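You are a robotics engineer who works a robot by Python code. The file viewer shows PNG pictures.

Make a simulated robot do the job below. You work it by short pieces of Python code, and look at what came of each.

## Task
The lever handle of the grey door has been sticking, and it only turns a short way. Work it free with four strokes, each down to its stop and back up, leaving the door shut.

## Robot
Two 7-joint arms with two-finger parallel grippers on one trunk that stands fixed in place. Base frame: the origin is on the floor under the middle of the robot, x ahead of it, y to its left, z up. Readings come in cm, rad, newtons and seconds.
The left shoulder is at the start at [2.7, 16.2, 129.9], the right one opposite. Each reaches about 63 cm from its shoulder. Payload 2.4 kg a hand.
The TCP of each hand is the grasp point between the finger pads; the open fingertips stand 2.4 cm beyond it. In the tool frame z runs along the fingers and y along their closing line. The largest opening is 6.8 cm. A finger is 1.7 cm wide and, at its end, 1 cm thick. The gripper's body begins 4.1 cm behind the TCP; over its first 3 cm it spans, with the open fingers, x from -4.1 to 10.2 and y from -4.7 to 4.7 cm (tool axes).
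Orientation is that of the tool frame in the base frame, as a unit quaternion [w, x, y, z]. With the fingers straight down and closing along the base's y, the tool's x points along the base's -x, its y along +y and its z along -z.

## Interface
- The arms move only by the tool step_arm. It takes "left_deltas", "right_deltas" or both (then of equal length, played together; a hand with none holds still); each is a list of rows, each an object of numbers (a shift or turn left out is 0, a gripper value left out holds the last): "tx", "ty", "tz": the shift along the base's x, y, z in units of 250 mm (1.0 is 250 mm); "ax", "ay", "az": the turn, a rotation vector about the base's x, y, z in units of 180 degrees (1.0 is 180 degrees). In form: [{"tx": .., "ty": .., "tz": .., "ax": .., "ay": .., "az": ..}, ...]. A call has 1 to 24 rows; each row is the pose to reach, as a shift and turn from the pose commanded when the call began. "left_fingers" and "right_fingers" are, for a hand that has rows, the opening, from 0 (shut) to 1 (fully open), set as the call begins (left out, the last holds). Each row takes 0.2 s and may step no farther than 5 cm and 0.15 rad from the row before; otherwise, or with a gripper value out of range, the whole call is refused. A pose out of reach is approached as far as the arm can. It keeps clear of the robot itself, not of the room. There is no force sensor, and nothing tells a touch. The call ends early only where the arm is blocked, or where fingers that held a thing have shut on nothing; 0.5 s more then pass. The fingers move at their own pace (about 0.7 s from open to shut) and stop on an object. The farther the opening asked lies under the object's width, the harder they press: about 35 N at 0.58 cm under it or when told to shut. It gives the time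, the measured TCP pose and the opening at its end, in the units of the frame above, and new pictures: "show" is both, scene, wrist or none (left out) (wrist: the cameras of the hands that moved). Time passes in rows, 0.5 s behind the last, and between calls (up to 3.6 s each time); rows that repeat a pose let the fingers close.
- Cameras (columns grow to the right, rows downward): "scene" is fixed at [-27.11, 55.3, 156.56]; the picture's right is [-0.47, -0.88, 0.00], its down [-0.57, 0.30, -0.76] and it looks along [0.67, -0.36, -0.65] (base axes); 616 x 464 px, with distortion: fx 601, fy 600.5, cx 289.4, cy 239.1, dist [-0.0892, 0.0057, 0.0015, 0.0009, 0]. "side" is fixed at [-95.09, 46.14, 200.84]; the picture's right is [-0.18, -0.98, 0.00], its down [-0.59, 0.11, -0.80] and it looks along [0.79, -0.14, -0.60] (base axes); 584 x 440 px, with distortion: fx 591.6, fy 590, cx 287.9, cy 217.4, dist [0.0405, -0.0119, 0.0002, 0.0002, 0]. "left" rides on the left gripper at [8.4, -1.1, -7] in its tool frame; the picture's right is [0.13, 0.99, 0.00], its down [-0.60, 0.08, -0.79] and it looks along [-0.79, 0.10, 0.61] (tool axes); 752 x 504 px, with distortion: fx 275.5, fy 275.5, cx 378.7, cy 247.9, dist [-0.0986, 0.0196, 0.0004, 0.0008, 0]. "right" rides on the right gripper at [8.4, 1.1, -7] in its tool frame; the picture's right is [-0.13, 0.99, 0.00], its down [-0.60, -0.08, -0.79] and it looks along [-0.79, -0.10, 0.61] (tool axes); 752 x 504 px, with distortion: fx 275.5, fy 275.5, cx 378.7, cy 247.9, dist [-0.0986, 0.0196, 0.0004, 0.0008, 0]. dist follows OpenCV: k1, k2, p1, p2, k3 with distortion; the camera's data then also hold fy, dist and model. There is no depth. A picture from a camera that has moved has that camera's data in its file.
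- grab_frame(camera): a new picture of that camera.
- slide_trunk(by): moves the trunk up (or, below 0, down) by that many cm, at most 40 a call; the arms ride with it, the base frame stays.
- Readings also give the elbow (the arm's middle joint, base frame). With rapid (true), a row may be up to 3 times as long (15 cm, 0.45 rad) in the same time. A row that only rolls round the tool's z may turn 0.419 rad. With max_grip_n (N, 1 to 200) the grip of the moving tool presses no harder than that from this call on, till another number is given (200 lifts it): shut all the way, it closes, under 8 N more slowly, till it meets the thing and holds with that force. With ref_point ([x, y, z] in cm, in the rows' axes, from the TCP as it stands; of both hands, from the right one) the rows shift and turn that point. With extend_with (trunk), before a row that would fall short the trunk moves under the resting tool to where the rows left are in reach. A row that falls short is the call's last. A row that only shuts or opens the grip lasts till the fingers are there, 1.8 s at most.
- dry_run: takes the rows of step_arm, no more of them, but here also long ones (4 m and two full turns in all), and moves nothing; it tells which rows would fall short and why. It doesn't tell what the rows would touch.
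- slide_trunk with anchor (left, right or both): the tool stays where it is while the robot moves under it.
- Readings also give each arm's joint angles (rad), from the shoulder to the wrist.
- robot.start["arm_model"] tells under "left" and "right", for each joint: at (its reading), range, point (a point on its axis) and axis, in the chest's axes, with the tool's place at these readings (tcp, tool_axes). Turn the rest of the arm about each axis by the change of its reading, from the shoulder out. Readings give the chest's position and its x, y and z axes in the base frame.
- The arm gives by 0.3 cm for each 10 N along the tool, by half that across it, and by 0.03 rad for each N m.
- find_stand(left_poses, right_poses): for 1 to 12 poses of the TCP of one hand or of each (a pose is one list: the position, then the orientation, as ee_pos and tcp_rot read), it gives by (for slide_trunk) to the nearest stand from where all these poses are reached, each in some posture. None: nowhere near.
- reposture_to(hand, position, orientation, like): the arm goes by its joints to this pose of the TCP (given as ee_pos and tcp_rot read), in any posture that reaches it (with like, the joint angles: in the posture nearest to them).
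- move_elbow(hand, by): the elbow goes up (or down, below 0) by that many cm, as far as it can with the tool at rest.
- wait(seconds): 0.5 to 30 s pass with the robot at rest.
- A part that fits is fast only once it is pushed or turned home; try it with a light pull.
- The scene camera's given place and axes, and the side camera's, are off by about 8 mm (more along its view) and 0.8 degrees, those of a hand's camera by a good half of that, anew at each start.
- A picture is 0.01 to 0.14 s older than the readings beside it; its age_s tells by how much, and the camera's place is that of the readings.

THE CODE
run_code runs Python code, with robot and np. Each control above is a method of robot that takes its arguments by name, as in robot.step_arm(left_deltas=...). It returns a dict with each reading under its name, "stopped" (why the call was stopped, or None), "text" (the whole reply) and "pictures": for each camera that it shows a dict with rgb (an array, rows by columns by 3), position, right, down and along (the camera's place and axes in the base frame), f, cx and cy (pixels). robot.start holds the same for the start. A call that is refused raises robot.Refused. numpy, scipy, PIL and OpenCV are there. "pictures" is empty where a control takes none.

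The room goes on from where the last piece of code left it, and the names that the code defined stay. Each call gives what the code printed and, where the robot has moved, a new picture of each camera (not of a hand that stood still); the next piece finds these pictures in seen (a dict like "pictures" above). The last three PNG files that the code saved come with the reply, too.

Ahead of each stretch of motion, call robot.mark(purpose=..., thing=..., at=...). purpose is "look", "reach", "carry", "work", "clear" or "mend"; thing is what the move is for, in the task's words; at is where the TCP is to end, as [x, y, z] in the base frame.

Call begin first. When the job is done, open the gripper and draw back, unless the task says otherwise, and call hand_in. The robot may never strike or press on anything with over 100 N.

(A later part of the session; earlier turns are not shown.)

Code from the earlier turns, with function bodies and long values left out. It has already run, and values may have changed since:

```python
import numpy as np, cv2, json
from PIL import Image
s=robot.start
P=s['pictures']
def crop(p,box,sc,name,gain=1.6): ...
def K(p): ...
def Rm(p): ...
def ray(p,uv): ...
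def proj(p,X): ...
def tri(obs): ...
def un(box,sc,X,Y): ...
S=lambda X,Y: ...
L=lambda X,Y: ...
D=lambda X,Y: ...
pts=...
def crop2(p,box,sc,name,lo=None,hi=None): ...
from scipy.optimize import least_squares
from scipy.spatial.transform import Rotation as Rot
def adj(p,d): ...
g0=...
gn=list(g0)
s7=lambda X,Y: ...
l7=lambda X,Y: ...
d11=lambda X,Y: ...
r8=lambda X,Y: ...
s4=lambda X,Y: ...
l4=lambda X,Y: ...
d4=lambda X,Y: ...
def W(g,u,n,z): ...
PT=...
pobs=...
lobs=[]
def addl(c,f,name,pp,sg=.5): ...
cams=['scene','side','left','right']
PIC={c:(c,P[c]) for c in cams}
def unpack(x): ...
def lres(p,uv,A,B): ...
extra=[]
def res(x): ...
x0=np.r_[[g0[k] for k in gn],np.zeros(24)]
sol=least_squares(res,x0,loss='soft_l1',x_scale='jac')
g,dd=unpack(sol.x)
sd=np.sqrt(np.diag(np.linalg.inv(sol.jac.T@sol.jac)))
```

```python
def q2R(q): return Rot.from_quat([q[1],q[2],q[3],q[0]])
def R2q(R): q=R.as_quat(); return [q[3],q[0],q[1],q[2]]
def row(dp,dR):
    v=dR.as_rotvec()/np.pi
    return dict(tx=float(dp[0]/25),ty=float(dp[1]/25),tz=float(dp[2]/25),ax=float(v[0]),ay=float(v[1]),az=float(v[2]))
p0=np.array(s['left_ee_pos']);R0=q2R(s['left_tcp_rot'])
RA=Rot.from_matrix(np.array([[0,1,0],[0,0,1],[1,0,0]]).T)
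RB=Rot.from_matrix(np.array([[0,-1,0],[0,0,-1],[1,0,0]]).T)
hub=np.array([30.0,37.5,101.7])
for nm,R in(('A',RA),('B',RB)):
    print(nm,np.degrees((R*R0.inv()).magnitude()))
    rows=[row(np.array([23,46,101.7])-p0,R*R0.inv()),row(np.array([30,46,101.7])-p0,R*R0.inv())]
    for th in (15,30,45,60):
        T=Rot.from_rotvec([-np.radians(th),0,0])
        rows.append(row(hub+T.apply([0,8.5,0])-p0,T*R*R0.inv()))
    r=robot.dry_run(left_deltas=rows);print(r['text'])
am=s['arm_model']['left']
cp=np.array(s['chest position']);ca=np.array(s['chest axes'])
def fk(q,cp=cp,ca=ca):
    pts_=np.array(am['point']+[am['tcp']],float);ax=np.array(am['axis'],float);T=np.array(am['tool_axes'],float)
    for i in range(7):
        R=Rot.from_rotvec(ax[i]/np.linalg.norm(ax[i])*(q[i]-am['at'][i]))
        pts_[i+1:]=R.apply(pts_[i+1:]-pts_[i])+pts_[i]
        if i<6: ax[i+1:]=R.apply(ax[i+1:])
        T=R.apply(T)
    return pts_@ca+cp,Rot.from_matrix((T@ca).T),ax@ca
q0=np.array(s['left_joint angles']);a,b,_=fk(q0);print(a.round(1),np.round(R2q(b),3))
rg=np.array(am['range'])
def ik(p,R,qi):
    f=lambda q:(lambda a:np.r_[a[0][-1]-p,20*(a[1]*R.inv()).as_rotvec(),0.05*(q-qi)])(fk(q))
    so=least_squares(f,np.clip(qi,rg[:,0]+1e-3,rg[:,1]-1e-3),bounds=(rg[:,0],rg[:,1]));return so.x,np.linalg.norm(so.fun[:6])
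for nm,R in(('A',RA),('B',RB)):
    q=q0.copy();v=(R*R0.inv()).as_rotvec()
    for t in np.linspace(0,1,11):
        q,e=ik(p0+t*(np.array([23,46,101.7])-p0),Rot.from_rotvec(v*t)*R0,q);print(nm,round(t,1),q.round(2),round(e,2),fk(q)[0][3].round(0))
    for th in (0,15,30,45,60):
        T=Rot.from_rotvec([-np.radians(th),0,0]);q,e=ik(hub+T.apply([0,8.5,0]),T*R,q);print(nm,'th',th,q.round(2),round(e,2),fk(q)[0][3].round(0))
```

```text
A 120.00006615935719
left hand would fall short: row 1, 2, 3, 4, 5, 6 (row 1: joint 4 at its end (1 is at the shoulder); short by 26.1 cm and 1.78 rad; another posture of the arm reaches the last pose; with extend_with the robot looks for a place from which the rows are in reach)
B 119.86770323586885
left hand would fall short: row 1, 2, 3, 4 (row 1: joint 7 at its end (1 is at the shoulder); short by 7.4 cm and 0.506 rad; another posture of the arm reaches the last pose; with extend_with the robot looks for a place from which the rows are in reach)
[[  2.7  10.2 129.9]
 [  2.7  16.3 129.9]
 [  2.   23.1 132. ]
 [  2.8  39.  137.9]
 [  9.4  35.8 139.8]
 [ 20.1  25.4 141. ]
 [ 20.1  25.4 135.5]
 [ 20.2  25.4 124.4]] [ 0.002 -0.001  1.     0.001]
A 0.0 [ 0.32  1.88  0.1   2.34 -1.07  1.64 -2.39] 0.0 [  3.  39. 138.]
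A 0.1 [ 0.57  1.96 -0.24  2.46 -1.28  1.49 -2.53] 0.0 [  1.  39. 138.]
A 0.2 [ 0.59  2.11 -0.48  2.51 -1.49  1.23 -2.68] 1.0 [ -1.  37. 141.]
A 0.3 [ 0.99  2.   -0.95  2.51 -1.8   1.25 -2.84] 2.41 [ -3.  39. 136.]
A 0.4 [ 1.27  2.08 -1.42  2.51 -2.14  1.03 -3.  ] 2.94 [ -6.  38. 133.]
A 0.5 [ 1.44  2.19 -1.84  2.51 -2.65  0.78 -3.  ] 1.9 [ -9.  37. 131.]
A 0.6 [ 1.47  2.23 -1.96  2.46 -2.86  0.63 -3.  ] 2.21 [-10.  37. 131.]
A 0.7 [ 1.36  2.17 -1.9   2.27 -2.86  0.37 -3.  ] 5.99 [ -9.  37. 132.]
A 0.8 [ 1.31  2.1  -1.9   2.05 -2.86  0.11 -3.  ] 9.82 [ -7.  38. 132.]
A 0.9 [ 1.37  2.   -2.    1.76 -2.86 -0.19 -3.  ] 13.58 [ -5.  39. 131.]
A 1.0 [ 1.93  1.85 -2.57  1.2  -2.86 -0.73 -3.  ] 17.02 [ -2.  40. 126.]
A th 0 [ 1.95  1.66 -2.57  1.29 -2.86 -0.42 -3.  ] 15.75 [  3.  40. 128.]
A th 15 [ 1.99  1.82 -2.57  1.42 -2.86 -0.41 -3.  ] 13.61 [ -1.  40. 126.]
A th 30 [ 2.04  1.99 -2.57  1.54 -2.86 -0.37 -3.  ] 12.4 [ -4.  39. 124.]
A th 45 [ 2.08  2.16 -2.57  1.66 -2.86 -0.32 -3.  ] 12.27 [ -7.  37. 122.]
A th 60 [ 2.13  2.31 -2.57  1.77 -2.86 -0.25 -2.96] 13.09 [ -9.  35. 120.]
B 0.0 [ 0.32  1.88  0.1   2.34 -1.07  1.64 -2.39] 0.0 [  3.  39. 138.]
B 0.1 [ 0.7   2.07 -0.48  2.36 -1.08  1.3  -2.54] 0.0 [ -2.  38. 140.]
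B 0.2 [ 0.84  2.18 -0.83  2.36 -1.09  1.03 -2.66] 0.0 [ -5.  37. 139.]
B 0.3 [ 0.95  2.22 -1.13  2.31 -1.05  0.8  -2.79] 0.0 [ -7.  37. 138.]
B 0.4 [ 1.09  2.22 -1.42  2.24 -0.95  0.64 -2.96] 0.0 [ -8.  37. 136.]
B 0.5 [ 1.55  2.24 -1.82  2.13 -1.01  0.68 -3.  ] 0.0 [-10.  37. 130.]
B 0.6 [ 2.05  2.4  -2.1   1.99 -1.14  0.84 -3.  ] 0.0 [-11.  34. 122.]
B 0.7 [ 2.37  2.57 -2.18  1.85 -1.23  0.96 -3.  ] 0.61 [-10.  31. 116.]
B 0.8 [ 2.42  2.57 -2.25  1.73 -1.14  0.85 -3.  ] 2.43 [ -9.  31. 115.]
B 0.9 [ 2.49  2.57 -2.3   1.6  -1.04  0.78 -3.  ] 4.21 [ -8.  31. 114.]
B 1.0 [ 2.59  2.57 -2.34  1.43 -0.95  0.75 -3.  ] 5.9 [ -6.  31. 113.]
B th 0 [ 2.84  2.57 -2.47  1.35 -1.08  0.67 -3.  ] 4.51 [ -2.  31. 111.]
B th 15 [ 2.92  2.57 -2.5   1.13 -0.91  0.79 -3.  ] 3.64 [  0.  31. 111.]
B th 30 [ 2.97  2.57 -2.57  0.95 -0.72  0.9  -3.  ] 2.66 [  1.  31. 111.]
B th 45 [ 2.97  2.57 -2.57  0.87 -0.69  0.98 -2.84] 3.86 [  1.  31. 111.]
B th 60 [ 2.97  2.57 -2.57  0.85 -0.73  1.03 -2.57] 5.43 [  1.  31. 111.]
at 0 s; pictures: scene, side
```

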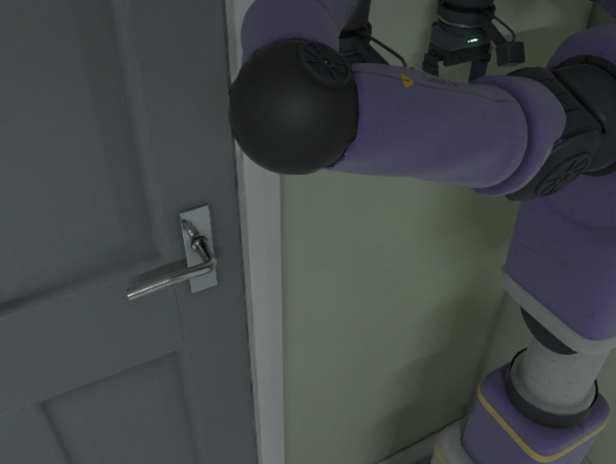

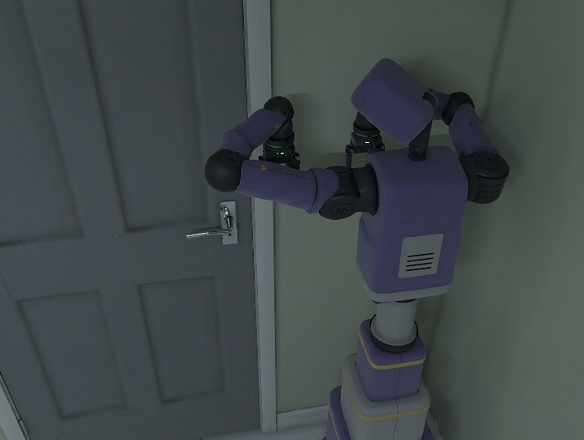

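```python
rng=np.random.default_rng(0)
def ik2(p,R,qi,w=0.01):
    f=lambda q:(lambda a:np.r_[a[0][-1]-p,20*(a[1]*R.inv()).as_rotvec(),w*(q-qi)])(fk(q))
    so=least_squares(f,np.clip(qi,rg[:,0]+1e-3,rg[:,1]-1e-3),bounds=(rg[:,0],rg[:,1]),max_nfev=60);return so.x,np.linalg.norm(so.fun[:6])
sols={}
for nm,R in(('A',RA),('B',RB)):
    out=[]
    for i in range(50):
        q,e=ik2(np.array([23,46,101.7]),R,rng.uniform(rg[:,0],rg[:,1]))
        if e<.05: out.append(q)
    out.sort(key=lambda q:np.abs(q-q0).sum());sols[nm]=out
    for q in out: print(nm,q.round(2),'d',np.abs(q-q0).sum().round(1),'margin',np.minimum(q-rg[:,0],rg[:,1]-q).min().round(2),fk(q)[0][3].round(0))
```

```text
A [-0.19  0.32  1.11  1.18 -1.15  1.18 -0.2 ] d 7.0 margin 0.72 [ -1.  26. 108.]
A [-0.43  0.48  0.78  1.18 -0.64  0.96 -0.41] d 7.1 margin 0.72 [ -5.  29. 111.]
A [-0.63  0.72  0.42  1.18  0.05  0.87 -0.79] d 7.1 margin 0.52 [ -6.  33. 115.]
A [-0.56  0.62  0.56  1.18 -0.22  0.88 -0.63] d 7.2 margin 0.59 [ -6.  31. 113.]
A [-0.3   1.34 -0.96  1.18  1.39  1.33 -1.37] d 7.2 margin 0.67 [  2.  39. 122.]
A [ 0.09  0.24  1.49  1.18 -1.61  1.49 -0.14] d 7.4 margin 0.52 [  4.  25. 107.]
A [ 0.19  0.24  1.61  1.18 -1.75  1.58 -0.15] d 7.5 margin 0.42 [  6.  25. 108.]
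A [ 0.38  0.27  1.86  1.18 -2.04  1.77 -0.22] d 7.8 margin 0.23 [ 10.  25. 109.]
A [ 0.6   1.34 -2.15  1.18  1.69  1.55 -1.37] d 8.1 margin 0.41 [  6.  39. 123.]
A [ 0.55  0.34  2.09  1.18 -2.35  1.93 -0.33] d 8.5 margin 0.07 [ 13.  26. 110.]
A [ 0.83  1.29 -2.51  1.18  1.82  1.63 -1.36] d 8.8 margin 0.05 [  7.  39. 123.]
A [ 0.63  0.39  2.2   1.18 -2.52  2.   -0.41] d 8.8 margin 0.01 [ 14.  27. 112.]
A [ 2.91  1.79  2.08  1.18  1.42  1.35 -1.37] d 9.6 margin 0.06 [  2.  39. 122.]
A [ 2.65  1.84  2.46  1.18  1.29  1.27 -1.35] d 9.6 margin 0.1 [  1.  39. 122.]
A [ 2.61  1.86  2.54  1.18  1.25  1.25 -1.34] d 9.6 margin 0.03 [  0.  39. 122.]
A [ 2.59  1.87  2.57  1.18  1.24  1.24 -1.34] d 9.6 margin 0.0 [  0.  39. 122.]
A [ 2.62  2.57 -2.52  1.18 -0.35  0.89 -0.56] d 10.0 margin 0.0 [ -6.  31. 112.]
A [ 2.62  2.57 -2.52  1.18 -0.35  0.89 -0.56] d 10.0 margin 0.0 [ -6.  31. 112.]
A [ 2.6   2.55 -2.55  1.18 -0.29  0.88 -0.59] d 10.0 margin 0.02 [ -6.  31. 113.]
A [ 0.04  1.37 -1.42  1.18 -1.63 -1.42  1.76] d 11.3 margin 0.59 [  3.  39. 123.]
A [ 0.1   1.37 -1.49  1.18 -1.61 -1.43  1.76] d 11.3 margin 0.58 [  3.  39. 123.]
A [-0.73  1.08 -0.09  1.18 -2.26 -1.05  1.92] d 11.4 margin 0.42 [ -3.  37. 120.]
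A [ 0.49  1.36 -2.    1.18 -1.49 -1.52  1.76] d 11.7 margin 0.49 [  5.  39. 123.]
A [-0.72  0.94  0.12  1.18 -2.54 -0.95  2.05] d 11.7 margin 0.32 [ -5.  36. 118.]
A [ 0.72  1.32 -2.33  1.18 -1.39 -1.59  1.77] d 12.2 margin 0.23 [  6.  39. 123.]
A [ 0.77  1.31 -2.41  1.18 -1.37 -1.6   1.78] d 12.4 margin 0.16 [  7.  39. 123.]
A [ 0.82  1.29 -2.49  1.18 -1.33 -1.63  1.78] d 12.5 margin 0.08 [  7.  39. 123.]
A [ 2.66  1.84  2.44  1.18 -1.84 -1.27  1.79] d 13.7 margin 0.12 [  1.  39. 122.]
A [-0.52  0.57  0.63  1.18  2.78 -0.89  2.59] d 15.2 margin 0.08 [ -6.  31. 112.]
A [-0.47  0.51  0.72  1.18  2.61 -0.93  2.68] d 15.3 margin 0.25 [ -5.  30. 111.]
A [ 0.65  0.4   2.22  1.18  0.59 -2.01  2.71] d 15.5 margin 0.0 [ 14.  28. 112.]
A [ 0.65  0.4   2.22  1.18  0.59 -2.01  2.71] d 15.5 margin 0.0 [ 14.  28. 112.]
A [ 0.58  0.36  2.13  1.18  0.74 -1.96  2.78] d 15.5 margin 0.05 [ 13.  27. 111.]
A [-0.01  0.26  1.35  1.18  1.69 -1.38  3.  ] d 15.6 margin 0.01 [  2.  25. 107.]
A [ 2.62  2.57 -2.52  1.18  2.79 -0.89  2.58] d 18.1 margin 0.0 [ -6.  31. 112.]
B [-0.37  1.33 -0.87  1.18 -1.78 -1.32 -1.36] d 8.1 margin 0.69 [  1.  39. 122.]
B [-0.5   1.3  -0.67  1.18 -1.86 -1.26 -1.35] d 8.1 margin 0.65 [  0.  39. 122.]
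B [-0.11  1.36 -1.22  1.18 -1.68 -1.38 -1.37] d 8.1 margin 0.62 [  3.  39. 123.]
B [-0.64  1.22 -0.4   1.18 -2.   -1.18 -1.31] d 8.1 margin 0.51 [ -1.  38. 121.]
B [ 0.18  1.37 -1.6   1.18 -1.59 -1.45 -1.38] d 8.2 margin 0.56 [  4.  39. 123.]
B [-0.73  0.97  0.09  1.18 -2.5  -0.96 -1.12] d 8.5 margin 0.36 [ -5.  36. 118.]
B [ 0.54  1.35 -2.07  1.18 -1.47 -1.53 -1.38] d 8.7 margin 0.48 [  5.  39. 123.]
B [-0.7   0.87  0.23  1.18 -2.72 -0.91 -1.  ] d 8.9 margin 0.15 [ -5.  35. 117.]
B [ 0.7   1.33 -2.3   1.18 -1.4  -1.58 -1.37] d 9.1 margin 0.26 [  6.  39. 123.]
B [ 0.75  1.31 -2.37  1.18 -1.38 -1.6  -1.37] d 9.2 margin 0.19 [  6.  39. 123.]
B [ 0.78  1.31 -2.43  1.18 -1.36 -1.61 -1.36] d 9.3 margin 0.14 [  7.  39. 123.]
B [ 0.8   1.3  -2.45  1.18 -1.35 -1.62 -1.36] d 9.3 margin 0.11 [  7.  39. 123.]
B [-0.69  1.16 -0.24  1.18  1.02  1.11  1.86] d 10.1 margin 0.46 [ -2.  38. 121.]
B [-0.15  0.3   1.18  1.18 -1.23  1.23  2.96] d 10.2 margin 0.04 [ -0.  26. 108.]
B [-0.44  0.49  0.75  1.18 -0.59  0.95  2.71] d 10.3 margin 0.29 [ -5.  29. 111.]
B [-0.46  0.51  0.73  1.18 -0.55  0.93  2.69] d 10.3 margin 0.31 [ -5.  29. 111.]
B [-0.47  0.52  0.71  1.18 -0.52  0.93  2.68] d 10.3 margin 0.33 [ -5.  30. 111.]
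B [-0.53  0.58  0.62  1.18 -0.34  0.89  2.58] d 10.3 margin 0.42 [ -6.  31. 112.]
B [-0.24  1.35 -1.05  1.18  1.42  1.35  1.77] d 10.4 margin 0.65 [  2.  39. 122.]
B [-0.09  1.36 -1.25  1.18  1.47  1.39  1.77] d 10.4 margin 0.62 [  3.  39. 123.]
B [ 2.97  1.78  2.    1.18 -1.7  -1.37 -1.37] d 10.5 margin 0.0 [  2.  39. 122.]
B [ 0.2   1.37 -1.62  1.18  1.56  1.45  1.76] d 10.5 margin 0.56 [  4.  39. 123.]
B [ 2.81  1.8   2.21  1.18 -1.76 -1.33 -1.37] d 10.5 margin 0.15 [  2.  39. 122.]
B [ 2.6   1.86  2.54  1.18 -1.89 -1.25 -1.34] d 10.6 margin 0.02 [  0.  39. 122.]
B [ 0.76  1.31 -2.39  1.18  1.77  1.6   1.78] d 11.7 margin 0.18 [  7.  39. 123.]
B [-0.54  0.6   0.59  1.18  2.86 -0.88 -0.6 ] d 12.1 margin 0.0 [ -6.  31. 113.]
B [-0.51  0.56  0.65  1.18  2.75 -0.9  -0.54] d 12.1 margin 0.11 [ -5.  30. 112.]
B [-0.46  0.5   0.74  1.18  2.58 -0.94 -0.45] d 12.1 margin 0.28 [ -5.  29. 111.]
B [-0.44  0.49  0.76  1.18  2.54 -0.95 -0.42] d 12.2 margin 0.32 [ -5.  29. 111.]
B [-0.3   0.38  0.96  1.18  2.21 -1.07 -0.28] d 12.3 margin 0.65 [ -3.  27. 109.]
B [-0.26  0.35  1.03  1.18  2.11 -1.12 -0.24] d 12.3 margin 0.75 [ -2.  27. 109.]
B [-0.25  0.35  1.04  1.18  2.09 -1.13 -0.23] d 12.3 margin 0.75 [ -2.  27. 109.]
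B [ 0.24  0.24  1.67  1.18  1.32 -1.63 -0.16] d 12.4 margin 0.37 [  7.  25. 108.]
B [-0.09  0.28  1.25  1.18  1.82 -1.29 -0.16] d 12.4 margin 0.68 [  1.  25. 108.]
B [-0.04  0.27  1.31  1.18  1.74 -1.34 -0.15] d 12.4 margin 0.66 [  2.  25. 108.]
B [-0.01  0.26  1.36  1.18  1.68 -1.38 -0.15] d 12.4 margin 0.63 [  3.  25. 107.]
B [2.97 1.78 2.   1.18 1.44 1.37 1.77] d 12.7 margin 0.0 [  2.  39. 122.]
B [2.68 1.83 2.42 1.18 1.31 1.28 1.79] d 12.8 margin 0.15 [  1.  39. 122.]
B [ 2.62  2.57 -2.52  1.18  2.79 -0.89 -0.56] d 14.9 margin 0.0 [ -6.  31. 112.]
at 0 s; pictures: none, as the robot has not moved
```

```python
pre=np.array([21,46,101.7])
body=np.array([[x,y,z] for x in(-4.1,10.2) for y in(-4.7,4.7) for z in(-4.1,-10)]+[[0,4.4,2.4],[0,-4.4,2.4]])
for qi in ([-0.19,0.32,1.11,1.18,-1.15,1.18,-0.2],[-0.43,0.48,0.78,1.18,-0.64,0.96,-0.41],[-0.63,0.72,0.42,1.18,0.05,0.87,-0.79]):
    q1,e=ik2(pre,RA,np.array(qi));print('goal',q1.round(2),e)
    for t in np.linspace(0,1,11):
        a,R,_=fk(q0+t*(q1-q0));b=R.apply(body)+a[-1]
        print(round(t,1),'tcp',a[-1].round(1),'z',R.as_matrix()[:,2].round(2),'x',R.as_matrix()[:,0].round(2),'maxx',b[:,0].max().round(1),'miny',b[:,1].min().round(1),'wr',a[5].round(0),'el',a[3].round(0))
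    q=q1
    for th in (0,15,30,45,60):
        T=Rot.from_rotvec([-np.radians(th),0,0]);q,e=ik(hub+T.apply([0,8.5,0]),T*RA,q);print('th',th,q.round(2),round(e,2),fk(q)[0][3].round(0))
```

```text
goal [-0.24  0.31  1.15  1.19 -1.12  1.22 -0.21] 3.7943657141466637e-07
0.0 tcp [ 20.2  25.4 124.4] z [ 0.  0. -1.] x [-1. -0. -0.] maxx 24.3 miny 20.7 wr [ 20.  25. 141.] el [  3.  39. 138.]
0.1 tcp [ 23.4  24.3 125.3] z [ 0.11 -0.21 -0.97] x [-0.96 -0.26 -0.06] maxx 28.0 miny 18.1 wr [ 22.  28. 141.] el [  4.  40. 135.]
0.2 tcp [ 26.2  24.1 126.4] z [ 0.22 -0.41 -0.88] x [-0.86 -0.51  0.03] maxx 31.0 miny 17.0 wr [ 23.  31. 141.] el [  5.  40. 131.]
0.3 tcp [ 28.6  25.  127.3] z [ 0.32 -0.58 -0.75] x [-0.69 -0.69  0.24] maxx 33.2 miny 18.3 wr [ 23.  35. 140.] el [  5.  40. 128.]
0.4 tcp [ 30.6  27.1 127.6] z [ 0.44 -0.7  -0.57] x [-0.47 -0.72  0.52] maxx 35.1 miny 22.4 wr [ 23.  39. 137.] el [  6.  39. 124.]
0.5 tcp [ 32.   30.3 126.9] z [ 0.56 -0.74 -0.38] x [-0.22 -0.57  0.79] maxx 36.8 miny 25.8 wr [ 23.  43. 133.] el [  5.  38. 120.]
0.6 tcp [ 32.5  34.2 124.7] z [ 0.68 -0.71 -0.2 ] x [ 0.02 -0.26  0.97] maxx 37.3 miny 29.6 wr [ 21.  46. 128.] el [  4.  37. 117.]
0.7 tcp [ 31.9  38.4 121. ] z [ 0.8  -0.6  -0.06] x [0.18 0.15 0.97] maxx 36.3 miny 33.5 wr [ 19.  48. 122.] el [  3.  34. 114.]
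0.8 tcp [ 29.8  42.2 115.7] z [ 0.9  -0.43  0.03] x [0.25 0.57 0.78] maxx 33.6 miny 38.1 wr [ 15.  49. 115.] el [  2.  32. 112.]
0.9 tcp [ 26.2  45.  109.1] z [ 0.97 -0.22  0.05] x [0.18 0.88 0.43] maxx 29.2 miny 40.3 wr [ 10.  49. 108.] el [ -0.  29. 110.]
1.0 tcp [ 21.   46.  101.7] z [ 1.  0. -0.] x [-0.  1. -0.] maxx 23.4 miny 41.9 wr [  4.  46. 102.] el [ -2.  26. 108.]
th 0 [ 0.    0.38  0.99  1.06 -1.23  1.07 -0.22] 0.0 [  4.  27. 108.]
th 15 [ 0.04  0.4   0.98  0.91 -1.19  1.11 -0.09] 0.0 [  4.  28. 109.]
th 30 [ 0.07  0.4   0.96  0.78 -1.16  1.14  0.06] 0.0 [  5.  28. 109.]
th 45 [ 0.09  0.39  0.95  0.7  -1.13  1.16  0.22] 0.0 [  6.  27. 109.]
th 60 [ 0.08  0.34  0.93  0.7  -1.1   1.15  0.43] 0.0 [  5.  26. 108.]
goal [-0.48  0.46  0.82  1.19 -0.62  1.   -0.41] 4.024961139247339e-07
0.0 tcp [ 20.2  25.4 124.4] z [ 0.  0. -1.] x [-1. -0. -0.] maxx 24.3 miny 20.7 wr [ 20.  25. 141.] el [  3.  39. 138.]
0.1 tcp [ 22.7  23.7 124.4] z [ 0.04 -0.25 -0.97] x [-0.97 -0.24  0.02] maxx 27.7 miny 17.9 wr [ 22.  28. 140.] el [  4.  40. 135.]
0.2 tcp [ 25.2  22.7 124.7] z [ 0.09 -0.48 -0.87] x [-0.88 -0.46  0.16] maxx 30.6 miny 16.6 wr [ 24.  31. 139.] el [  5.  40. 132.]
0.3 tcp [ 27.5  22.8 125. ] z [ 0.16 -0.68 -0.72] x [-0.71 -0.59  0.4 ] maxx 33.0 miny 17.5 wr [ 25.  34. 137.] el [  5.  40. 128.]
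0.4 tcp [ 29.7  24.1 124.8] z [ 0.26 -0.81 -0.53] x [-0.47 -0.58  0.66] maxx 34.5 miny 21.1 wr [ 25.  37. 134.] el [  5.  40. 125.]
0.5 tcp [ 31.4  26.5 123.9] z [ 0.39 -0.86 -0.32] x [-0.2  -0.42  0.88] maxx 36.3 miny 23.2 wr [ 25.  41. 129.] el [  4.  39. 121.]
0.6 tcp [ 32.5  30.1 121.9] z [ 0.54 -0.83 -0.14] x [ 0.06 -0.12  0.99] maxx 37.5 miny 25.7 wr [ 23.  44. 124.] el [  3.  37. 118.]
0.7 tcp [ 32.4  34.4 118.6] z [ 0.7  -0.71  0.01] x [0.25 0.25 0.93] maxx 37.0 miny 29.8 wr [ 21.  46. 118.] el [  1.  36. 116.]
0.8 tcp [ 30.7  38.9 113.9] z [ 0.85 -0.52  0.08] x [0.31 0.63 0.72] maxx 34.6 miny 35.0 wr [ 17.  47. 113.] el [ -1.  34. 114.]
0.9 tcp [ 27.   43.  108.1] z [ 0.96 -0.27  0.08] x [0.22 0.9  0.38] maxx 30.0 miny 38.8 wr [ 11.  47. 107.] el [ -3.  31. 112.]
1.0 tcp [ 21.   46.  101.7] z [ 1.  0. -0.] x [-0.  1. -0.] maxx 23.4 miny 41.9 wr [  4.  46. 102.] el [ -6.  29. 111.]
th 0 [-0.19  0.55  0.64  1.06 -0.71  0.86 -0.4 ] 0.0 [  1.  30. 110.]
th 15 [-0.13  0.55  0.59  0.91 -0.65  0.93 -0.25] 0.0 [  2.  30. 110.]
th 30 [-0.08  0.54  0.55  0.78 -0.6   0.98 -0.09] 0.0 [  3.  30. 110.]
th 45 [-0.04  0.52  0.5   0.7  -0.56  1.01  0.08] 0.0 [  4.  29. 110.]
th 60 [-0.04  0.48  0.47  0.7  -0.52  1.01  0.28] 0.0 [  4.  28. 109.]
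goal [-0.69  0.7   0.46  1.19  0.06  0.91 -0.79] 6.23516879506413e-07
0.0 tcp [ 20.2  25.4 124.4] z [ 0.  0. -1.] x [-1. -0. -0.] maxx 24.3 miny 20.7 wr [ 20.  25. 141.] el [  3.  39. 138.]
0.1 tcp [ 21.7  23.2 123.7] z [-0.05 -0.28 -0.96] x [-0.97 -0.2   0.11] maxx 27.2 miny 17.8 wr [ 22.  28. 140.] el [  4.  40. 135.]
0.2 tcp [ 23.4  21.5 123.5] z [-0.07 -0.55 -0.84] x [-0.88 -0.37  0.31] maxx 29.9 miny 16.5 wr [ 24.  31. 137.] el [  5.  40. 132.]
0.3 tcp [ 25.3  20.9 123.5] z [-0.04 -0.76 -0.65] x [-0.7  -0.44  0.56] maxx 31.9 miny 16.9 wr [ 26.  34. 134.] el [  5.  40. 129.]
0.4 tcp [ 27.4  21.5 123.3] z [ 0.05 -0.91 -0.42] x [-0.45 -0.4   0.8 ] maxx 33.2 miny 18.6 wr [ 27.  36. 130.] el [  5.  40. 126.]
0.5 tcp [ 29.5  23.4 122.4] z [ 0.2  -0.96 -0.19] x [-0.16 -0.23  0.96] maxx 34.2 miny 20.4 wr [ 26.  39. 126.] el [  4.  39. 124.]
0.6 tcp [ 31.1  26.7 120.5] z [ 0.39 -0.92 -0.  ] x [0.11 0.05 0.99] maxx 36.0 miny 22.8 wr [ 25.  42. 121.] el [  3.  39. 121.]
0.7 tcp [ 31.6  31.1 117.3] z [ 0.61 -0.78  0.13] x [0.3  0.38 0.88] maxx 36.3 miny 27.1 wr [ 22.  44. 115.] el [  1.  38. 119.]
0.8 tcp [ 30.5  36.2 112.8] z [ 0.81 -0.57  0.17] x [0.35 0.69 0.63] maxx 34.5 miny 32.8 wr [ 17.  46. 110.] el [ -2.  36. 117.]
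0.9 tcp [ 27.1  41.4 107.4] z [ 0.95 -0.3   0.12] x [0.25 0.92 0.32] maxx 30.2 miny 37.5 wr [ 11.  46. 105.] el [ -4.  34. 116.]
1.0 tcp [ 21.   46.  101.7] z [ 1. -0.  0.] x [ 0.  1. -0.] maxx 23.4 miny 41.9 wr [  4.  46. 102.] el [ -7.  33. 115.]
th 0 [-0.33  0.78  0.26  1.06 -0.01  0.76 -0.76] 0.0 [ -1.  34. 113.]
th 15 [-0.24  0.76  0.16  0.91  0.03  0.85 -0.55] 0.0 [  1.  33. 113.]
th 30 [-0.15  0.73  0.07  0.78  0.06  0.92 -0.35] 0.0 [  2.  32. 112.]
th 45 [-0.1   0.69  0.01  0.7   0.09  0.97 -0.15] 0.0 [  3.  32. 111.]
th 60 [-0.09  0.66 -0.04  0.7   0.13  0.97  0.05] 0.0 [  3.  31. 111.]
at 0 s; pictures: none, as the robot has not moved
```

```python
import time
PTS=np.array(am['point']+[am['tcp']],float);AX=np.array(am['axis'],float);AX/=np.linalg.norm(AX,axis=1)[:,None];TA=np.array(am['tool_axes'],float)
def fkb(Q):
    n=len(Q);R=np.tile(ca.T,(n,1,1));pos=np.tile(PTS[0]@ca+cp,(n,1));out=[pos]
    for i in range(7):
        R=R@Rot.from_rotvec(np.outer(Q[:,i]-am['at'][i],AX[i])).as_matrix()
        pos=pos+R@(PTS[i+1]-PTS[i]);out.append(pos)
    return np.stack(out,1),R@TA.T
N=24
pre=np.array([22.5,46,101.7])
q1,e=ik2(pre,RA,np.array([-0.3,0.4,0.95,1.18,-0.9,1.07,-0.3]))
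ts=np.linspace(0,1,N+1)
B=np.stack([np.sin(np.pi*k*ts) for k in (1,2,3,4)],1)
def path(x): return q0+np.outer(ts,q1-q0)+B@x.reshape(4,7)
def cost(x):
    Q=path(x);A,R=fkb(Q);b=np.einsum('nij,kj->nki',R,body)+A[:,-1:,:]
    dR=Rot.from_matrix(R[1:]@R[:-1].transpose(0,2,1)).as_rotvec()
    lim=np.interp(A[:,-1,2],[104,116],[25.5,28.5])
    return np.r_[np.diff(Q,axis=0).ravel()*1.0,np.diff(A[:,-1],axis=0).ravel()*0.15,dR.ravel()*1.6,
      np.maximum(b[:,:,0]-lim[:,None],0).ravel()*.3,np.maximum(Q-rg[:,1]+.15,0).ravel()*3,np.maximum(rg[:,0]+.25-Q,0).ravel()*3]
so=least_squares(cost,np.zeros(28));Q=path(so.x);A,RR=fkb(Q)
for i in range(N+1):
    b=body@RR[i].T+A[i,-1]
    print(i,Q[i].round(2),A[i,-1].round(1),'z',RR[i][:,2].round(2),'x',RR[i][:,0].round(2),'mx',b[:,0].max().round(1),'el',A[i,3].round(0),round(Rot.from_matrix(RR[i]@RR[max(i-1,0)].T).magnitude(),3))
off=p0-A[0,-1]
rows1=[row(A[i,-1]+off*(1-ts[i])-p0,Rot.from_matrix(RR[i])*R0.inv()) for i in range(1,N+1)]
r=robot.dry_run(left_deltas=rows1);print(r)
```

```text
0 [ 0.35  1.88  0.1   2.35 -1.06  1.65 -2.37] [ 20.2  25.4 124.4] z [ 0.  0. -1.] x [-1. -0. -0.] mx 24.3 el [  3.  39. 138.] 0.0
1 [ 0.22  1.77  0.2   2.3  -1.06  1.72 -2.26] [ 20.6  25.2 123.6] z [-0.06 -0.07 -1.  ] x [-0.99 -0.1   0.06] mx 25.7 el [  4.  40. 136.] 0.14
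2 [ 0.1   1.67  0.31  2.24 -1.05  1.77 -2.16] [ 20.8  25.1 122.7] z [-0.11 -0.16 -0.98] x [-0.97 -0.21  0.15] mx 26.9 el [  5.  40. 133.] 0.157
3 [-0.02  1.56  0.4   2.19 -1.05  1.82 -2.06] [ 20.8  25.3 121.7] z [-0.16 -0.26 -0.95] x [-0.92 -0.31  0.24] mx 27.9 el [  5.  40. 131.] 0.17
4 [-0.12  1.46  0.49  2.13 -1.04  1.85 -1.97] [ 20.8  25.7 120.7] z [-0.18 -0.37 -0.91] x [-0.85 -0.41  0.34] mx 28.5 el [  5.  40. 128.] 0.18
5 [-0.21  1.36  0.56  2.07 -1.03  1.87 -1.89] [ 20.8  26.2 119.7] z [-0.19 -0.48 -0.86] x [-0.76 -0.49  0.44] mx 28.7 el [  4.  40. 126.] 0.187
6 [-0.28  1.27  0.62  2.01 -1.02  1.87 -1.82] [ 20.9  26.8 118.8] z [-0.16 -0.59 -0.79] x [-0.65 -0.54  0.54] mx 28.7 el [  3.  40. 124.] 0.191
7 [-0.33  1.19  0.67  1.94 -1.01  1.87 -1.76] [ 21.   27.5 117.9] z [-0.12 -0.69 -0.72] x [-0.53 -0.57  0.63] mx 28.3 el [  2.  39. 122.] 0.193
8 [-0.37  1.11  0.7   1.87 -0.99  1.85 -1.7 ] [ 21.1  28.3 117.1] z [-0.05 -0.77 -0.63] x [-0.4  -0.57  0.72] mx 27.6 el [  1.  38. 121.] 0.193
9 [-0.4   1.04  0.73  1.8  -0.97  1.83 -1.64] [ 21.3  29.2 116.2] z [ 0.02 -0.84 -0.55] x [-0.26 -0.53  0.8 ] mx 26.8 el [  0.  38. 119.] 0.192
10 [-0.42  0.98  0.74  1.72 -0.95  1.81 -1.58] [ 21.5  30.3 115.3] z [ 0.11 -0.88 -0.46] x [-0.13 -0.47  0.87] mx 26.2 el [ -1.  37. 118.] 0.19
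11 [-0.42  0.92  0.75  1.65 -0.93  1.79 -1.51] [ 21.7  31.3 114.5] z [ 0.19 -0.91 -0.38] x [-0.01 -0.39  0.92] mx 26.4 el [ -1.  36. 117.] 0.188
12 [-0.43  0.87  0.76  1.58 -0.9   1.77 -1.44] [ 21.8  32.3 113.6] z [ 0.28 -0.91 -0.3 ] x [ 0.11 -0.28  0.95] mx 26.6 el [ -2.  36. 116.] 0.186
13 [-0.43  0.82  0.77  1.51 -0.88  1.75 -1.36] [ 21.8  33.4 112.6] z [ 0.37 -0.9  -0.22] x [ 0.21 -0.15  0.97] mx 26.7 el [ -2.  35. 116.] 0.184
14 [-0.42  0.77  0.79  1.45 -0.87  1.72 -1.28] [ 21.9  34.4 111.7] z [ 0.46 -0.87 -0.15] x [ 0.3  -0.01  0.95] mx 26.9 el [ -3.  34. 115.] 0.183
15 [-0.42  0.71  0.8   1.4  -0.85  1.69 -1.19] [ 21.9  35.4 110.8] z [ 0.56 -0.83 -0.09] x [0.36 0.14 0.92] mx 26.8 el [ -3.  33. 114.] 0.182
16 [-0.41  0.66  0.82  1.35 -0.85  1.64 -1.1 ] [ 22.   36.5 109.9] z [ 0.64 -0.76 -0.03] x [0.39 0.3  0.87] mx 26.4 el [ -3.  32. 113.] 0.181
17 [-0.4   0.61  0.85  1.32 -0.84  1.59 -1.01] [ 22.1  37.6 108.9] z [ 0.73 -0.68  0.01] x [0.4  0.44 0.8 ] mx 26.3 el [ -3.  32. 112.] 0.18
18 [-0.39  0.56  0.87  1.29 -0.84  1.53 -0.91] [ 22.2  38.8 107.9] z [ 0.8  -0.59  0.05] x [0.39 0.58 0.71] mx 26.1 el [ -4.  31. 112.] 0.178
19 [-0.38  0.51  0.89  1.26 -0.85  1.46 -0.81] [ 22.3  40.  106.9] z [ 0.87 -0.49  0.06] x [0.35 0.71 0.61] mx 25.9 el [ -4.  30. 111.] 0.176
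20 [-0.37  0.48  0.91  1.24 -0.85  1.39 -0.71] [ 22.4  41.2 105.9] z [ 0.92 -0.39  0.07] x [0.3  0.81 0.5 ] mx 25.7 el [ -4.  29. 111.] 0.172
21 [-0.36  0.45  0.93  1.23 -0.86  1.31 -0.61] [ 22.4  42.4 104.8] z [ 0.96 -0.28  0.06] x [0.24 0.89 0.38] mx 25.5 el [ -4.  29. 110.] 0.168
22 [-0.35  0.42  0.94  1.21 -0.88  1.23 -0.5 ] [ 22.5  43.7 103.8] z [ 0.98 -0.19  0.05] x [0.17 0.95 0.26] mx 25.3 el [ -4.  28. 110.] 0.164
23 [-0.34  0.4   0.95  1.2  -0.89  1.15 -0.4 ] [ 22.5  44.8 102.8] z [ 1.   -0.09  0.03] x [0.09 0.99 0.13] mx 25.1 el [ -3.  28. 110.] 0.16
24 [-0.33  0.38  0.95  1.19 -0.9   1.07 -0.29] [ 22.5  46.  101.7] z [ 1. -0.  0.] x [-0.  1.  0.] mx 24.9 el [ -3.  27. 109.] 0.158
{'stopped': None, 'text': 'left hand would fall short: row 18, 19, 20, 21, 22, 23, 24 (row 18: joint 5, 7 at its end (1 is at the shoulder); short by 0.5 cm and 1.937 rad; another posture of the arm reaches the last pose; with extend_with the robot looks for a place from which the rows are in reach)', 'left hand would fall short': 'row 18, 19, 20, 21, 22, 23, 24 (row 18: joint 5, 7 at its end (1 is at the shoulder); short by 0.5 cm and 1.937 rad; another posture of the arm reaches the last pose; with extend_with the robot looks for a place from which the rows are in reach)', 'pictures': {}}
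at 0 s; pictures: scene, side
```

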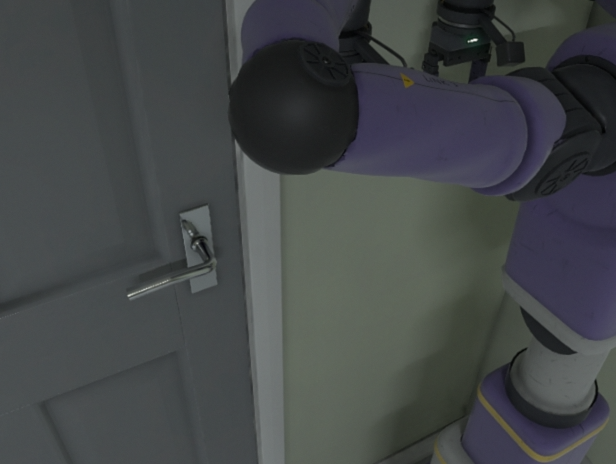

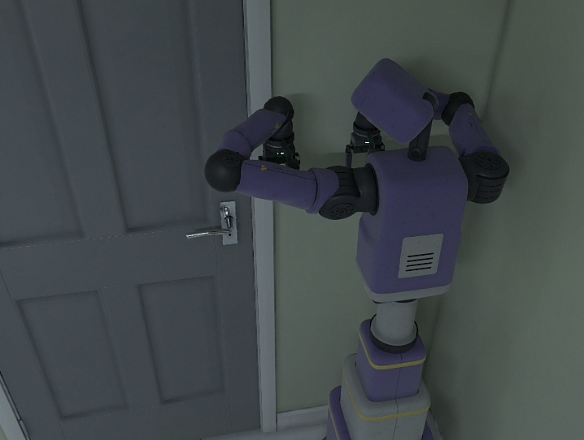

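```python
def unwrap(rows):
    out=[];prev=np.zeros(3)
    for r_ in rows:
        v=np.array([r_['ax'],r_['ay'],r_['az']]);n=np.linalg.norm(v)
        c=[v]+([v*(n-2)/n] if n>1e-6 else [])
        v=min(c,key=lambda w:np.linalg.norm(w-prev));prev=v
        out.append(dict(r_,ax=float(v[0]),ay=float(v[1]),az=float(v[2])))
    return out
print([round(np.linalg.norm([r_['ax'],r_['ay'],r_['az']]),2) for r_ in unwrap(rows1)])
print(robot.dry_run(left_deltas=unwrap(rows1))['text'])
QA=Q.copy()
for qi in ([-0.37,1.33,-0.87,1.18,-1.78,-1.32,-1.36],[0.18,1.37,-1.6,1.18,-1.59,-1.45,-1.38],[-0.73,0.97,0.09,1.18,-2.5,-0.96,-1.12]):
    q1,e=ik2(pre,RB,np.array(qi))
    A,RR=fkb(path(np.zeros(28)));print('lin maxx',(np.einsum('nij,kj->nki',RR,body)+A[:,-1:,:])[:,:,0].max())
    so=least_squares(cost,np.zeros(28));Q=path(so.x);A,RR=fkb(Q)
    print('rot',Rot.from_matrix(RR[1:]@RR[:-1].transpose(0,2,1)).magnitude().sum())
    for i in range(0,N+1,3): print(i,Q[i].round(2),A[i,-1].round(1),'z',RR[i][:,2].round(2),'el',A[i,3].round(0))
    rows=[row(A[i,-1]+off*(1-ts[i])-p0,Rot.from_matrix(RR[i])*R0.inv()) for i in range(1,N+1)]
    print(robot.dry_run(left_deltas=unwrap(rows))['text'])
```

```text
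[np.float64(0.04), np.float64(0.09), np.float64(0.15), np.float64(0.21), np.float64(0.27), np.float64(0.33), np.float64(0.39), np.float64(0.45), np.float64(0.51), np.float64(0.57), np.float64(0.63), np.float64(0.69), np.float64(0.75), np.float64(0.8), np.float64(0.86), np.float64(0.92), np.float64(0.98), np.float64(1.03), np.float64(1.09), np.float64(1.14), np.float64(1.19), np.float64(1.24), np.float64(1.29), np.float64(1.33)]
every row is in reach
lin maxx 42.916105253012816
rot 2.210340147429606
0 [ 0.35  1.88  0.1   2.35 -1.06  1.65 -2.37] [ 20.2  25.4 124.4] z [ 0.  0. -1.] el [  3.  39. 138.]
3 [ 0.38  2.08 -0.24  2.36 -1.16  1.29 -2.34] [ 21.7  27.5 120.9] z [ 0.07  0.01 -1.  ] el [  1.  37. 141.]
6 [ 0.35  2.23 -0.53  2.37 -1.25  0.88 -2.29] [ 22.6  30.1 117.2] z [ 0.18 -0.02 -0.98] el [  1.  36. 144.]
9 [ 0.25  2.3  -0.79  2.35 -1.37  0.42 -2.2 ] [ 23.2  32.6 113.8] z [ 0.35 -0.05 -0.94] el [  1.  35. 145.]
12 [ 0.11  2.29 -1.01  2.28 -1.53 -0.05 -2.06] [ 23.1  35.2 110.9] z [ 0.52 -0.09 -0.85] el [  3.  36. 144.]
15 [-0.07  2.17 -1.15  2.11 -1.65 -0.53 -1.91] [ 22.6  38.  108.3] z [ 0.69 -0.14 -0.71] el [  5.  37. 141.]
18 [-0.26  1.94 -1.17  1.84 -1.7  -0.96 -1.75] [ 22.1  40.9 105.8] z [ 0.84 -0.18 -0.5 ] el [  5.  39. 136.]
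21 [-0.37  1.65 -1.06  1.51 -1.73 -1.23 -1.57] [ 22.3  43.4 103.7] z [ 0.96 -0.14 -0.25] el [  4.  40. 129.]
24 [-0.38  1.33 -0.87  1.19 -1.77 -1.33 -1.37] [ 22.5  46.  101.7] z [ 1. -0. -0.] el [  1.  39. 122.]
left hand would fall short: row 20, 21, 22, 23, 24 (row 20: joint 7 at its end (1 is at the shoulder); short by 0.6 cm and 0.052 rad; another posture of the arm reaches the last pose; with extend_with the robot looks for a place from which the rows are in reach)
lin maxx 41.564416856583634
rot 2.203738096454467
0 [ 0.35  1.88  0.1   2.35 -1.06  1.65 -2.37] [ 20.2  25.4 124.4] z [ 0.  0. -1.] el [  3.  39. 138.]
3 [ 0.43  2.06 -0.26  2.36 -1.16  1.31 -2.34] [ 21.7  27.5 121.1] z [ 0.07 -0.01 -1.  ] el [  1.  38. 141.]
6 [ 0.45  2.2  -0.59  2.37 -1.26  0.92 -2.29] [ 22.6  30.3 117.7] z [ 0.21 -0.04 -0.98] el [ -1.  37. 143.]
9 [ 0.41  2.26 -0.87  2.36 -1.38  0.48 -2.21] [ 23.1  32.8 114.5] z [ 0.39 -0.07 -0.92] el [ -1.  36. 143.]
12 [ 0.33  2.24 -1.13  2.29 -1.51  0.03 -2.09] [ 23.   35.5 111.6] z [ 0.57 -0.09 -0.82] el [ -0.  37. 143.]
15 [ 0.26  2.12 -1.34  2.14 -1.64 -0.41 -1.95] [ 22.6  38.2 109. ] z [ 0.74 -0.1  -0.67] el [  1.  38. 140.]
18 [ 0.2   1.91 -1.49  1.89 -1.72 -0.84 -1.79] [ 22.3  40.9 106.5] z [ 0.88 -0.12 -0.46] el [  2.  40. 135.]
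21 [ 0.18  1.65 -1.57  1.56 -1.69 -1.2  -1.6 ] [ 22.3  43.7 104. ] z [ 0.97 -0.08 -0.23] el [  3.  40. 129.]
24 [ 0.17  1.38 -1.61  1.19 -1.58 -1.47 -1.38] [ 22.5  46.  101.7] z [ 1. -0. -0.] el [  4.  39. 123.]
every row is in reach
lin maxx 45.18266755302779
rot 2.53181473800643
0 [ 0.35  1.88  0.1   2.35 -1.06  1.65 -2.37] [ 20.2  25.4 124.4] z [ 0.  0. -1.] el [  3.  39. 138.]
3 [ 0.01  1.51  0.45  2.32 -1.35  1.84 -2.2 ] [ 22.8  27.1 121.3] z [ 0.08 -0.04 -1.  ] el [  5.  40. 130.]
6 [-0.36  1.2   0.8   2.31 -1.58  1.79 -2.15] [ 23.9  29.5 117.8] z [ 0.25 -0.14 -0.96] el [  2.  39. 123.]
9 [-0.66  0.9   1.02  2.35 -1.77  1.49 -2.2 ] [ 24.   32.7 114.8] z [ 0.52 -0.14 -0.84] el [ -5.  36. 119.]
12 [-0.83  0.6   1.01  2.37 -1.97  1.05 -2.19] [ 23.2  35.7 111.9] z [ 0.76 -0.01 -0.65] el [-10.  32. 117.]
15 [-0.9   0.43  0.84  2.27 -2.17  0.52 -2.06] [ 22.7  38.5 109. ] z [ 0.89  0.18 -0.42] el [-13.  28. 116.]
18 [-0.92  0.5   0.63  2.   -2.33 -0.05 -1.81] [ 22.7  41.4 106.2] z [ 0.94  0.28 -0.19] el [-13.  29. 116.]
21 [-0.88  0.72  0.4   1.61 -2.43 -0.56 -1.49] [ 22.9  43.6 103.4] z [ 0.98  0.19 -0.03] el [ -9.  33. 117.]
24 [-0.75  0.96  0.1   1.19 -2.49 -0.97 -1.12] [ 22.5  46.  101.7] z [ 1. -0. -0.] el [ -5.  36. 118.]
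every row is in reach
at 0 s; pictures: scene, side
```

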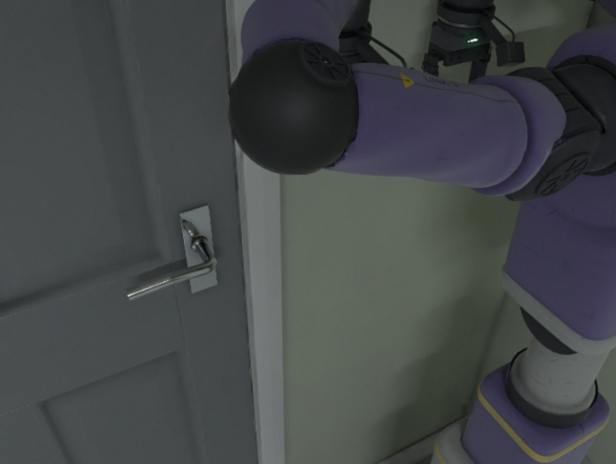

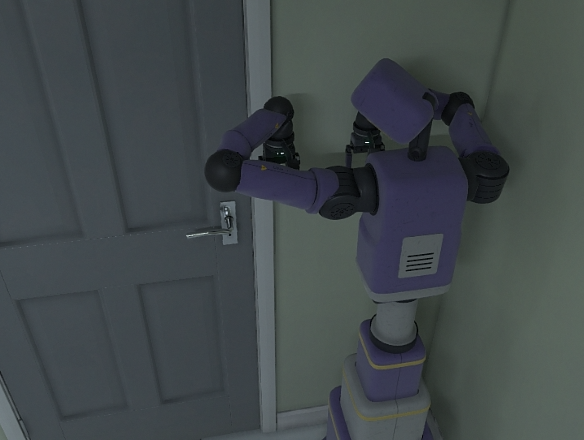

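```python
cands={}
for nm,qi in (('b2',[0.18,1.37,-1.6,1.18,-1.59,-1.45,-1.38]),('b3',[-0.73,0.97,0.09,1.18,-2.5,-0.96,-1.12])):
    q1,e=ik2(pre,RB,np.array(qi))
    so=least_squares(cost,np.zeros(28));Q=path(so.x);A,RR=fkb(Q);cands[nm]=(Q,A,RR)
    print(nm,'maxx',(np.einsum('nij,kj->nki',RR,body)+A[:,-1:,:])[:,:,0].max(1).round(1))
    for trial in range(5):
        dp=rng.normal(0,.6,3)*(trial>0);dr=rng.normal(0,.03,3)*(trial>0)
        rows=[row(A[i,-1]+off*(1-ts[i])-p0+dp*B[i,0],Rot.from_rotvec(dr*B[i,0])*Rot.from_matrix(RR[i])*R0.inv()) for i in range(2,N+1,2)]
        for th in (0,15,30,45,60,45,30,15,0):
            T=Rot.from_rotvec([-np.radians(th),0,0]);rows.append(row(hub+T.apply([0,8.5,0])-p0,T*RB*R0.inv()))
        rows.append(row(np.array([20,46,101.7])-p0,RB*R0.inv()))
        print(nm,trial,robot.dry_run(left_deltas=unwrap(rows))['text'])
```

```text
b2 maxx [24.3 25.1 25.8 26.4 26.8 27.1 27.2 27.3 27.2 27.1 26.8 26.8 26.9 26.9
 26.9 26.7 26.6 26.4 26.1 25.9 25.7 25.5 25.4 25.2 24.9]
b2 0 left hand would fall short: row 11, 12, 13, 14, 15, 20, 21, 22 (row 11: joint 7 at its end (1 is at the shoulder); short by 2.1 cm and 0.157 rad; another posture of the arm reaches the last pose; with extend_with the robot looks for a place from which the rows are in reach)
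b2 1 left hand would fall short: row 11, 12, 13, 14, 15, 20, 21, 22 (row 11: joint 7 at its end (1 is at the shoulder); short by 1.9 cm and 0.14 rad; another posture of the arm reaches the last pose; with extend_with the robot looks for a place from which the rows are in reach)
b2 2 every row is in reach
b2 3 every row is in reach
b2 4 every row is in reach
b3 maxx [24.3 25.4 26.4 27.3 27.9 28.3 28.4 28.3 27.8 27.7 27.7 27.7 27.5 27.3
 27.1 26.9 26.6 26.3 26.1 25.9 25.7 25.5 25.4 25.2 24.9]
b3 0 every row is in reach
b3 1 every row is in reach
b3 2 every row is in reach
b3 3 every row is in reach
b3 4 every row is in reach
at 0 s; pictures: scene, side
```

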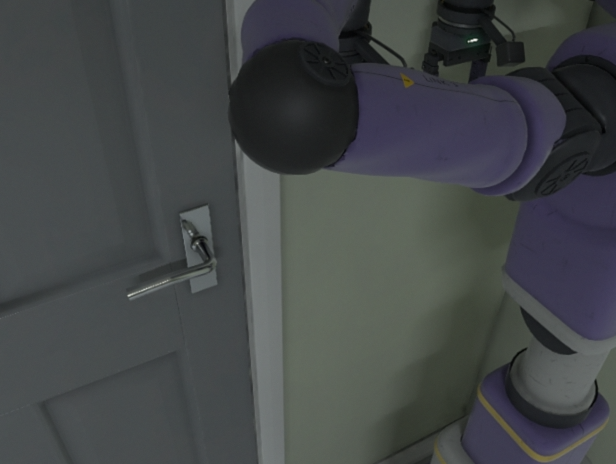

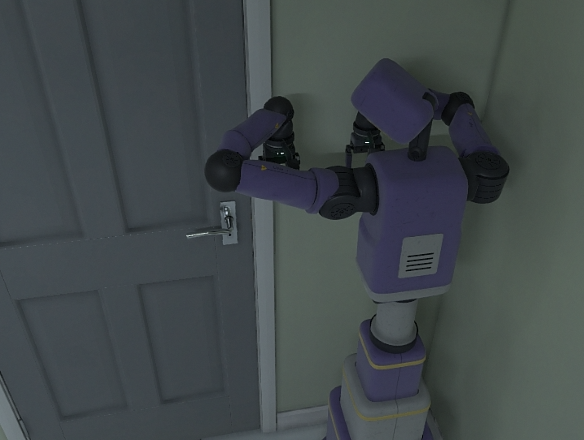

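```python
Q,A,RR=cands['b3']
rows=[row(A[i,-1]+off*(1-ts[i])-p0,Rot.from_matrix(RR[i])*R0.inv()) for i in range(1,N+1)]
print(Rot.from_matrix(RR[1:]@RR[:-1].transpose(0,2,1)).magnitude().max())
d=robot.dry_run(left_deltas=rows)['text'];print(d)
if d.startswith('every'):
    robot.mark(purpose='reach',thing='lever handle of the grey door',at=[30.0,46.0,101.7])
    r1=robot.step_arm(left_deltas=rows,left_fingers=1.0)
    print(r1['text'])
```

```text
0.14146200487587834
every row is in reach
time: 6.4
left_ee_pos: [22.3, 46.0, 101.75]
left_tcp_rot: [-0.5, 0.501, -0.5, 0.5]
left_gripper_width: 6.79
left_joint angles: [0.168, 1.4, -1.621, 1.23, -1.576, -1.482, -1.401]
left_elbow: [3.46, 39.28, 123.2]
right_ee_pos: [27.64, 2.54, 120.7]
right_tcp_rot: [-0.002, 0.0, 1.0, 0.0]
right_gripper_width: 6.77
right_joint angles: [1.758, 0.257, -1.428, 1.866, -1.368, 1.696, -1.506]
right_elbow: [26.16, -19.94, 134.03]
left joints allow a turn about the tool's z of: [1.571, -4.363]
trunk travel left (down, up): [-51.2, 33.8]
chest position: [1.08, 0.26, 129.87]
chest axes: [[0.9996, -0.0001, -0.0299], [0.0, 1.0, -0.0027], [0.0299, 0.0027, 0.9995]]
at 6 s; pictures: scene, left, side
```

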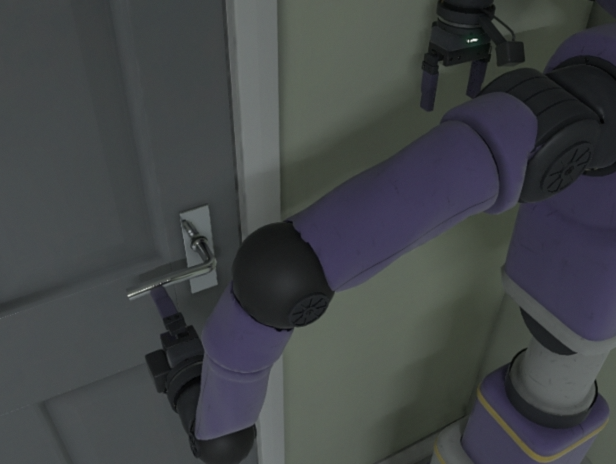

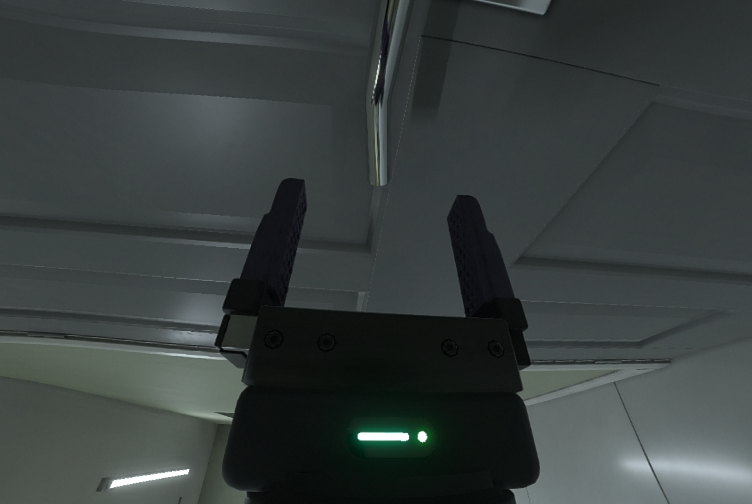

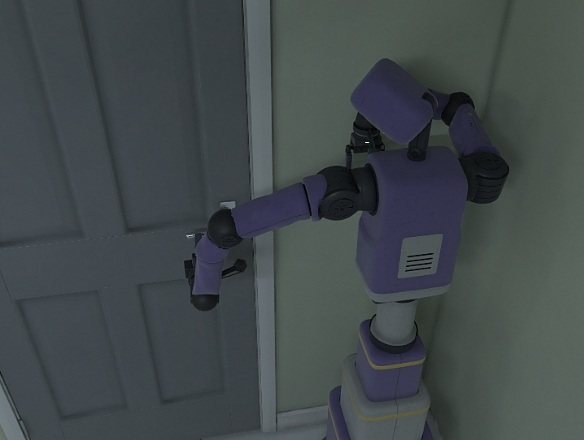

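```python
P2=dict(seen)
print({k:v for k,v in P2['left'].items() if k!='rgb'})
def overlay(p,d,box,sc,name,X,lo=None,hi=None):
    c=crop2(p,box,sc,None,lo,hi).copy()
    for u in proj(adj(p,d),X):
        cv2.circle(c,(int(round((u[0]-box[0]+.5)*sc-.5)),int(round((u[1]-box[1]+.5)*sc-.5))),3,(255,0,0),-1)
    Image.fromarray(c).save(name)
X=[W(g,u,g['d'],0) for u in (2,4,6,8,10,g['Lh'])]+[W(g,*PT['BL'](g))]+[W(g,g['u1'],-g['t'],z) for z in (g['z1'],-10,g['z2'])]
overlay(P2['left'],dd['left'],(330,0,680,210),4,'a.png',X)
crop2(P2['left'],(345,0,435,200),6,'b.png')
crop2(P2['scene'],(110,260,230,400),7,'c.png')
```

```text
{'position': array([ 15.21,  37.63, 102.99]), 'right': array([-0.0019, -0.1327, -0.9911]), 'down': array([-0.7927,  0.6045, -0.0794]), 'along': array([ 0.6096,  0.7856, -0.1063]), 'f': 275.5, 'cx': 378.7, 'cy': 247.9, 'fy': 275.5, 'dist': array([-0.0986,  0.0196,  0.0004,  0.0008,  0.    ]), 'model': 'radial', 'age_s': 0.026}
at 6 s; pictures: a.png, b.png, c.png
```

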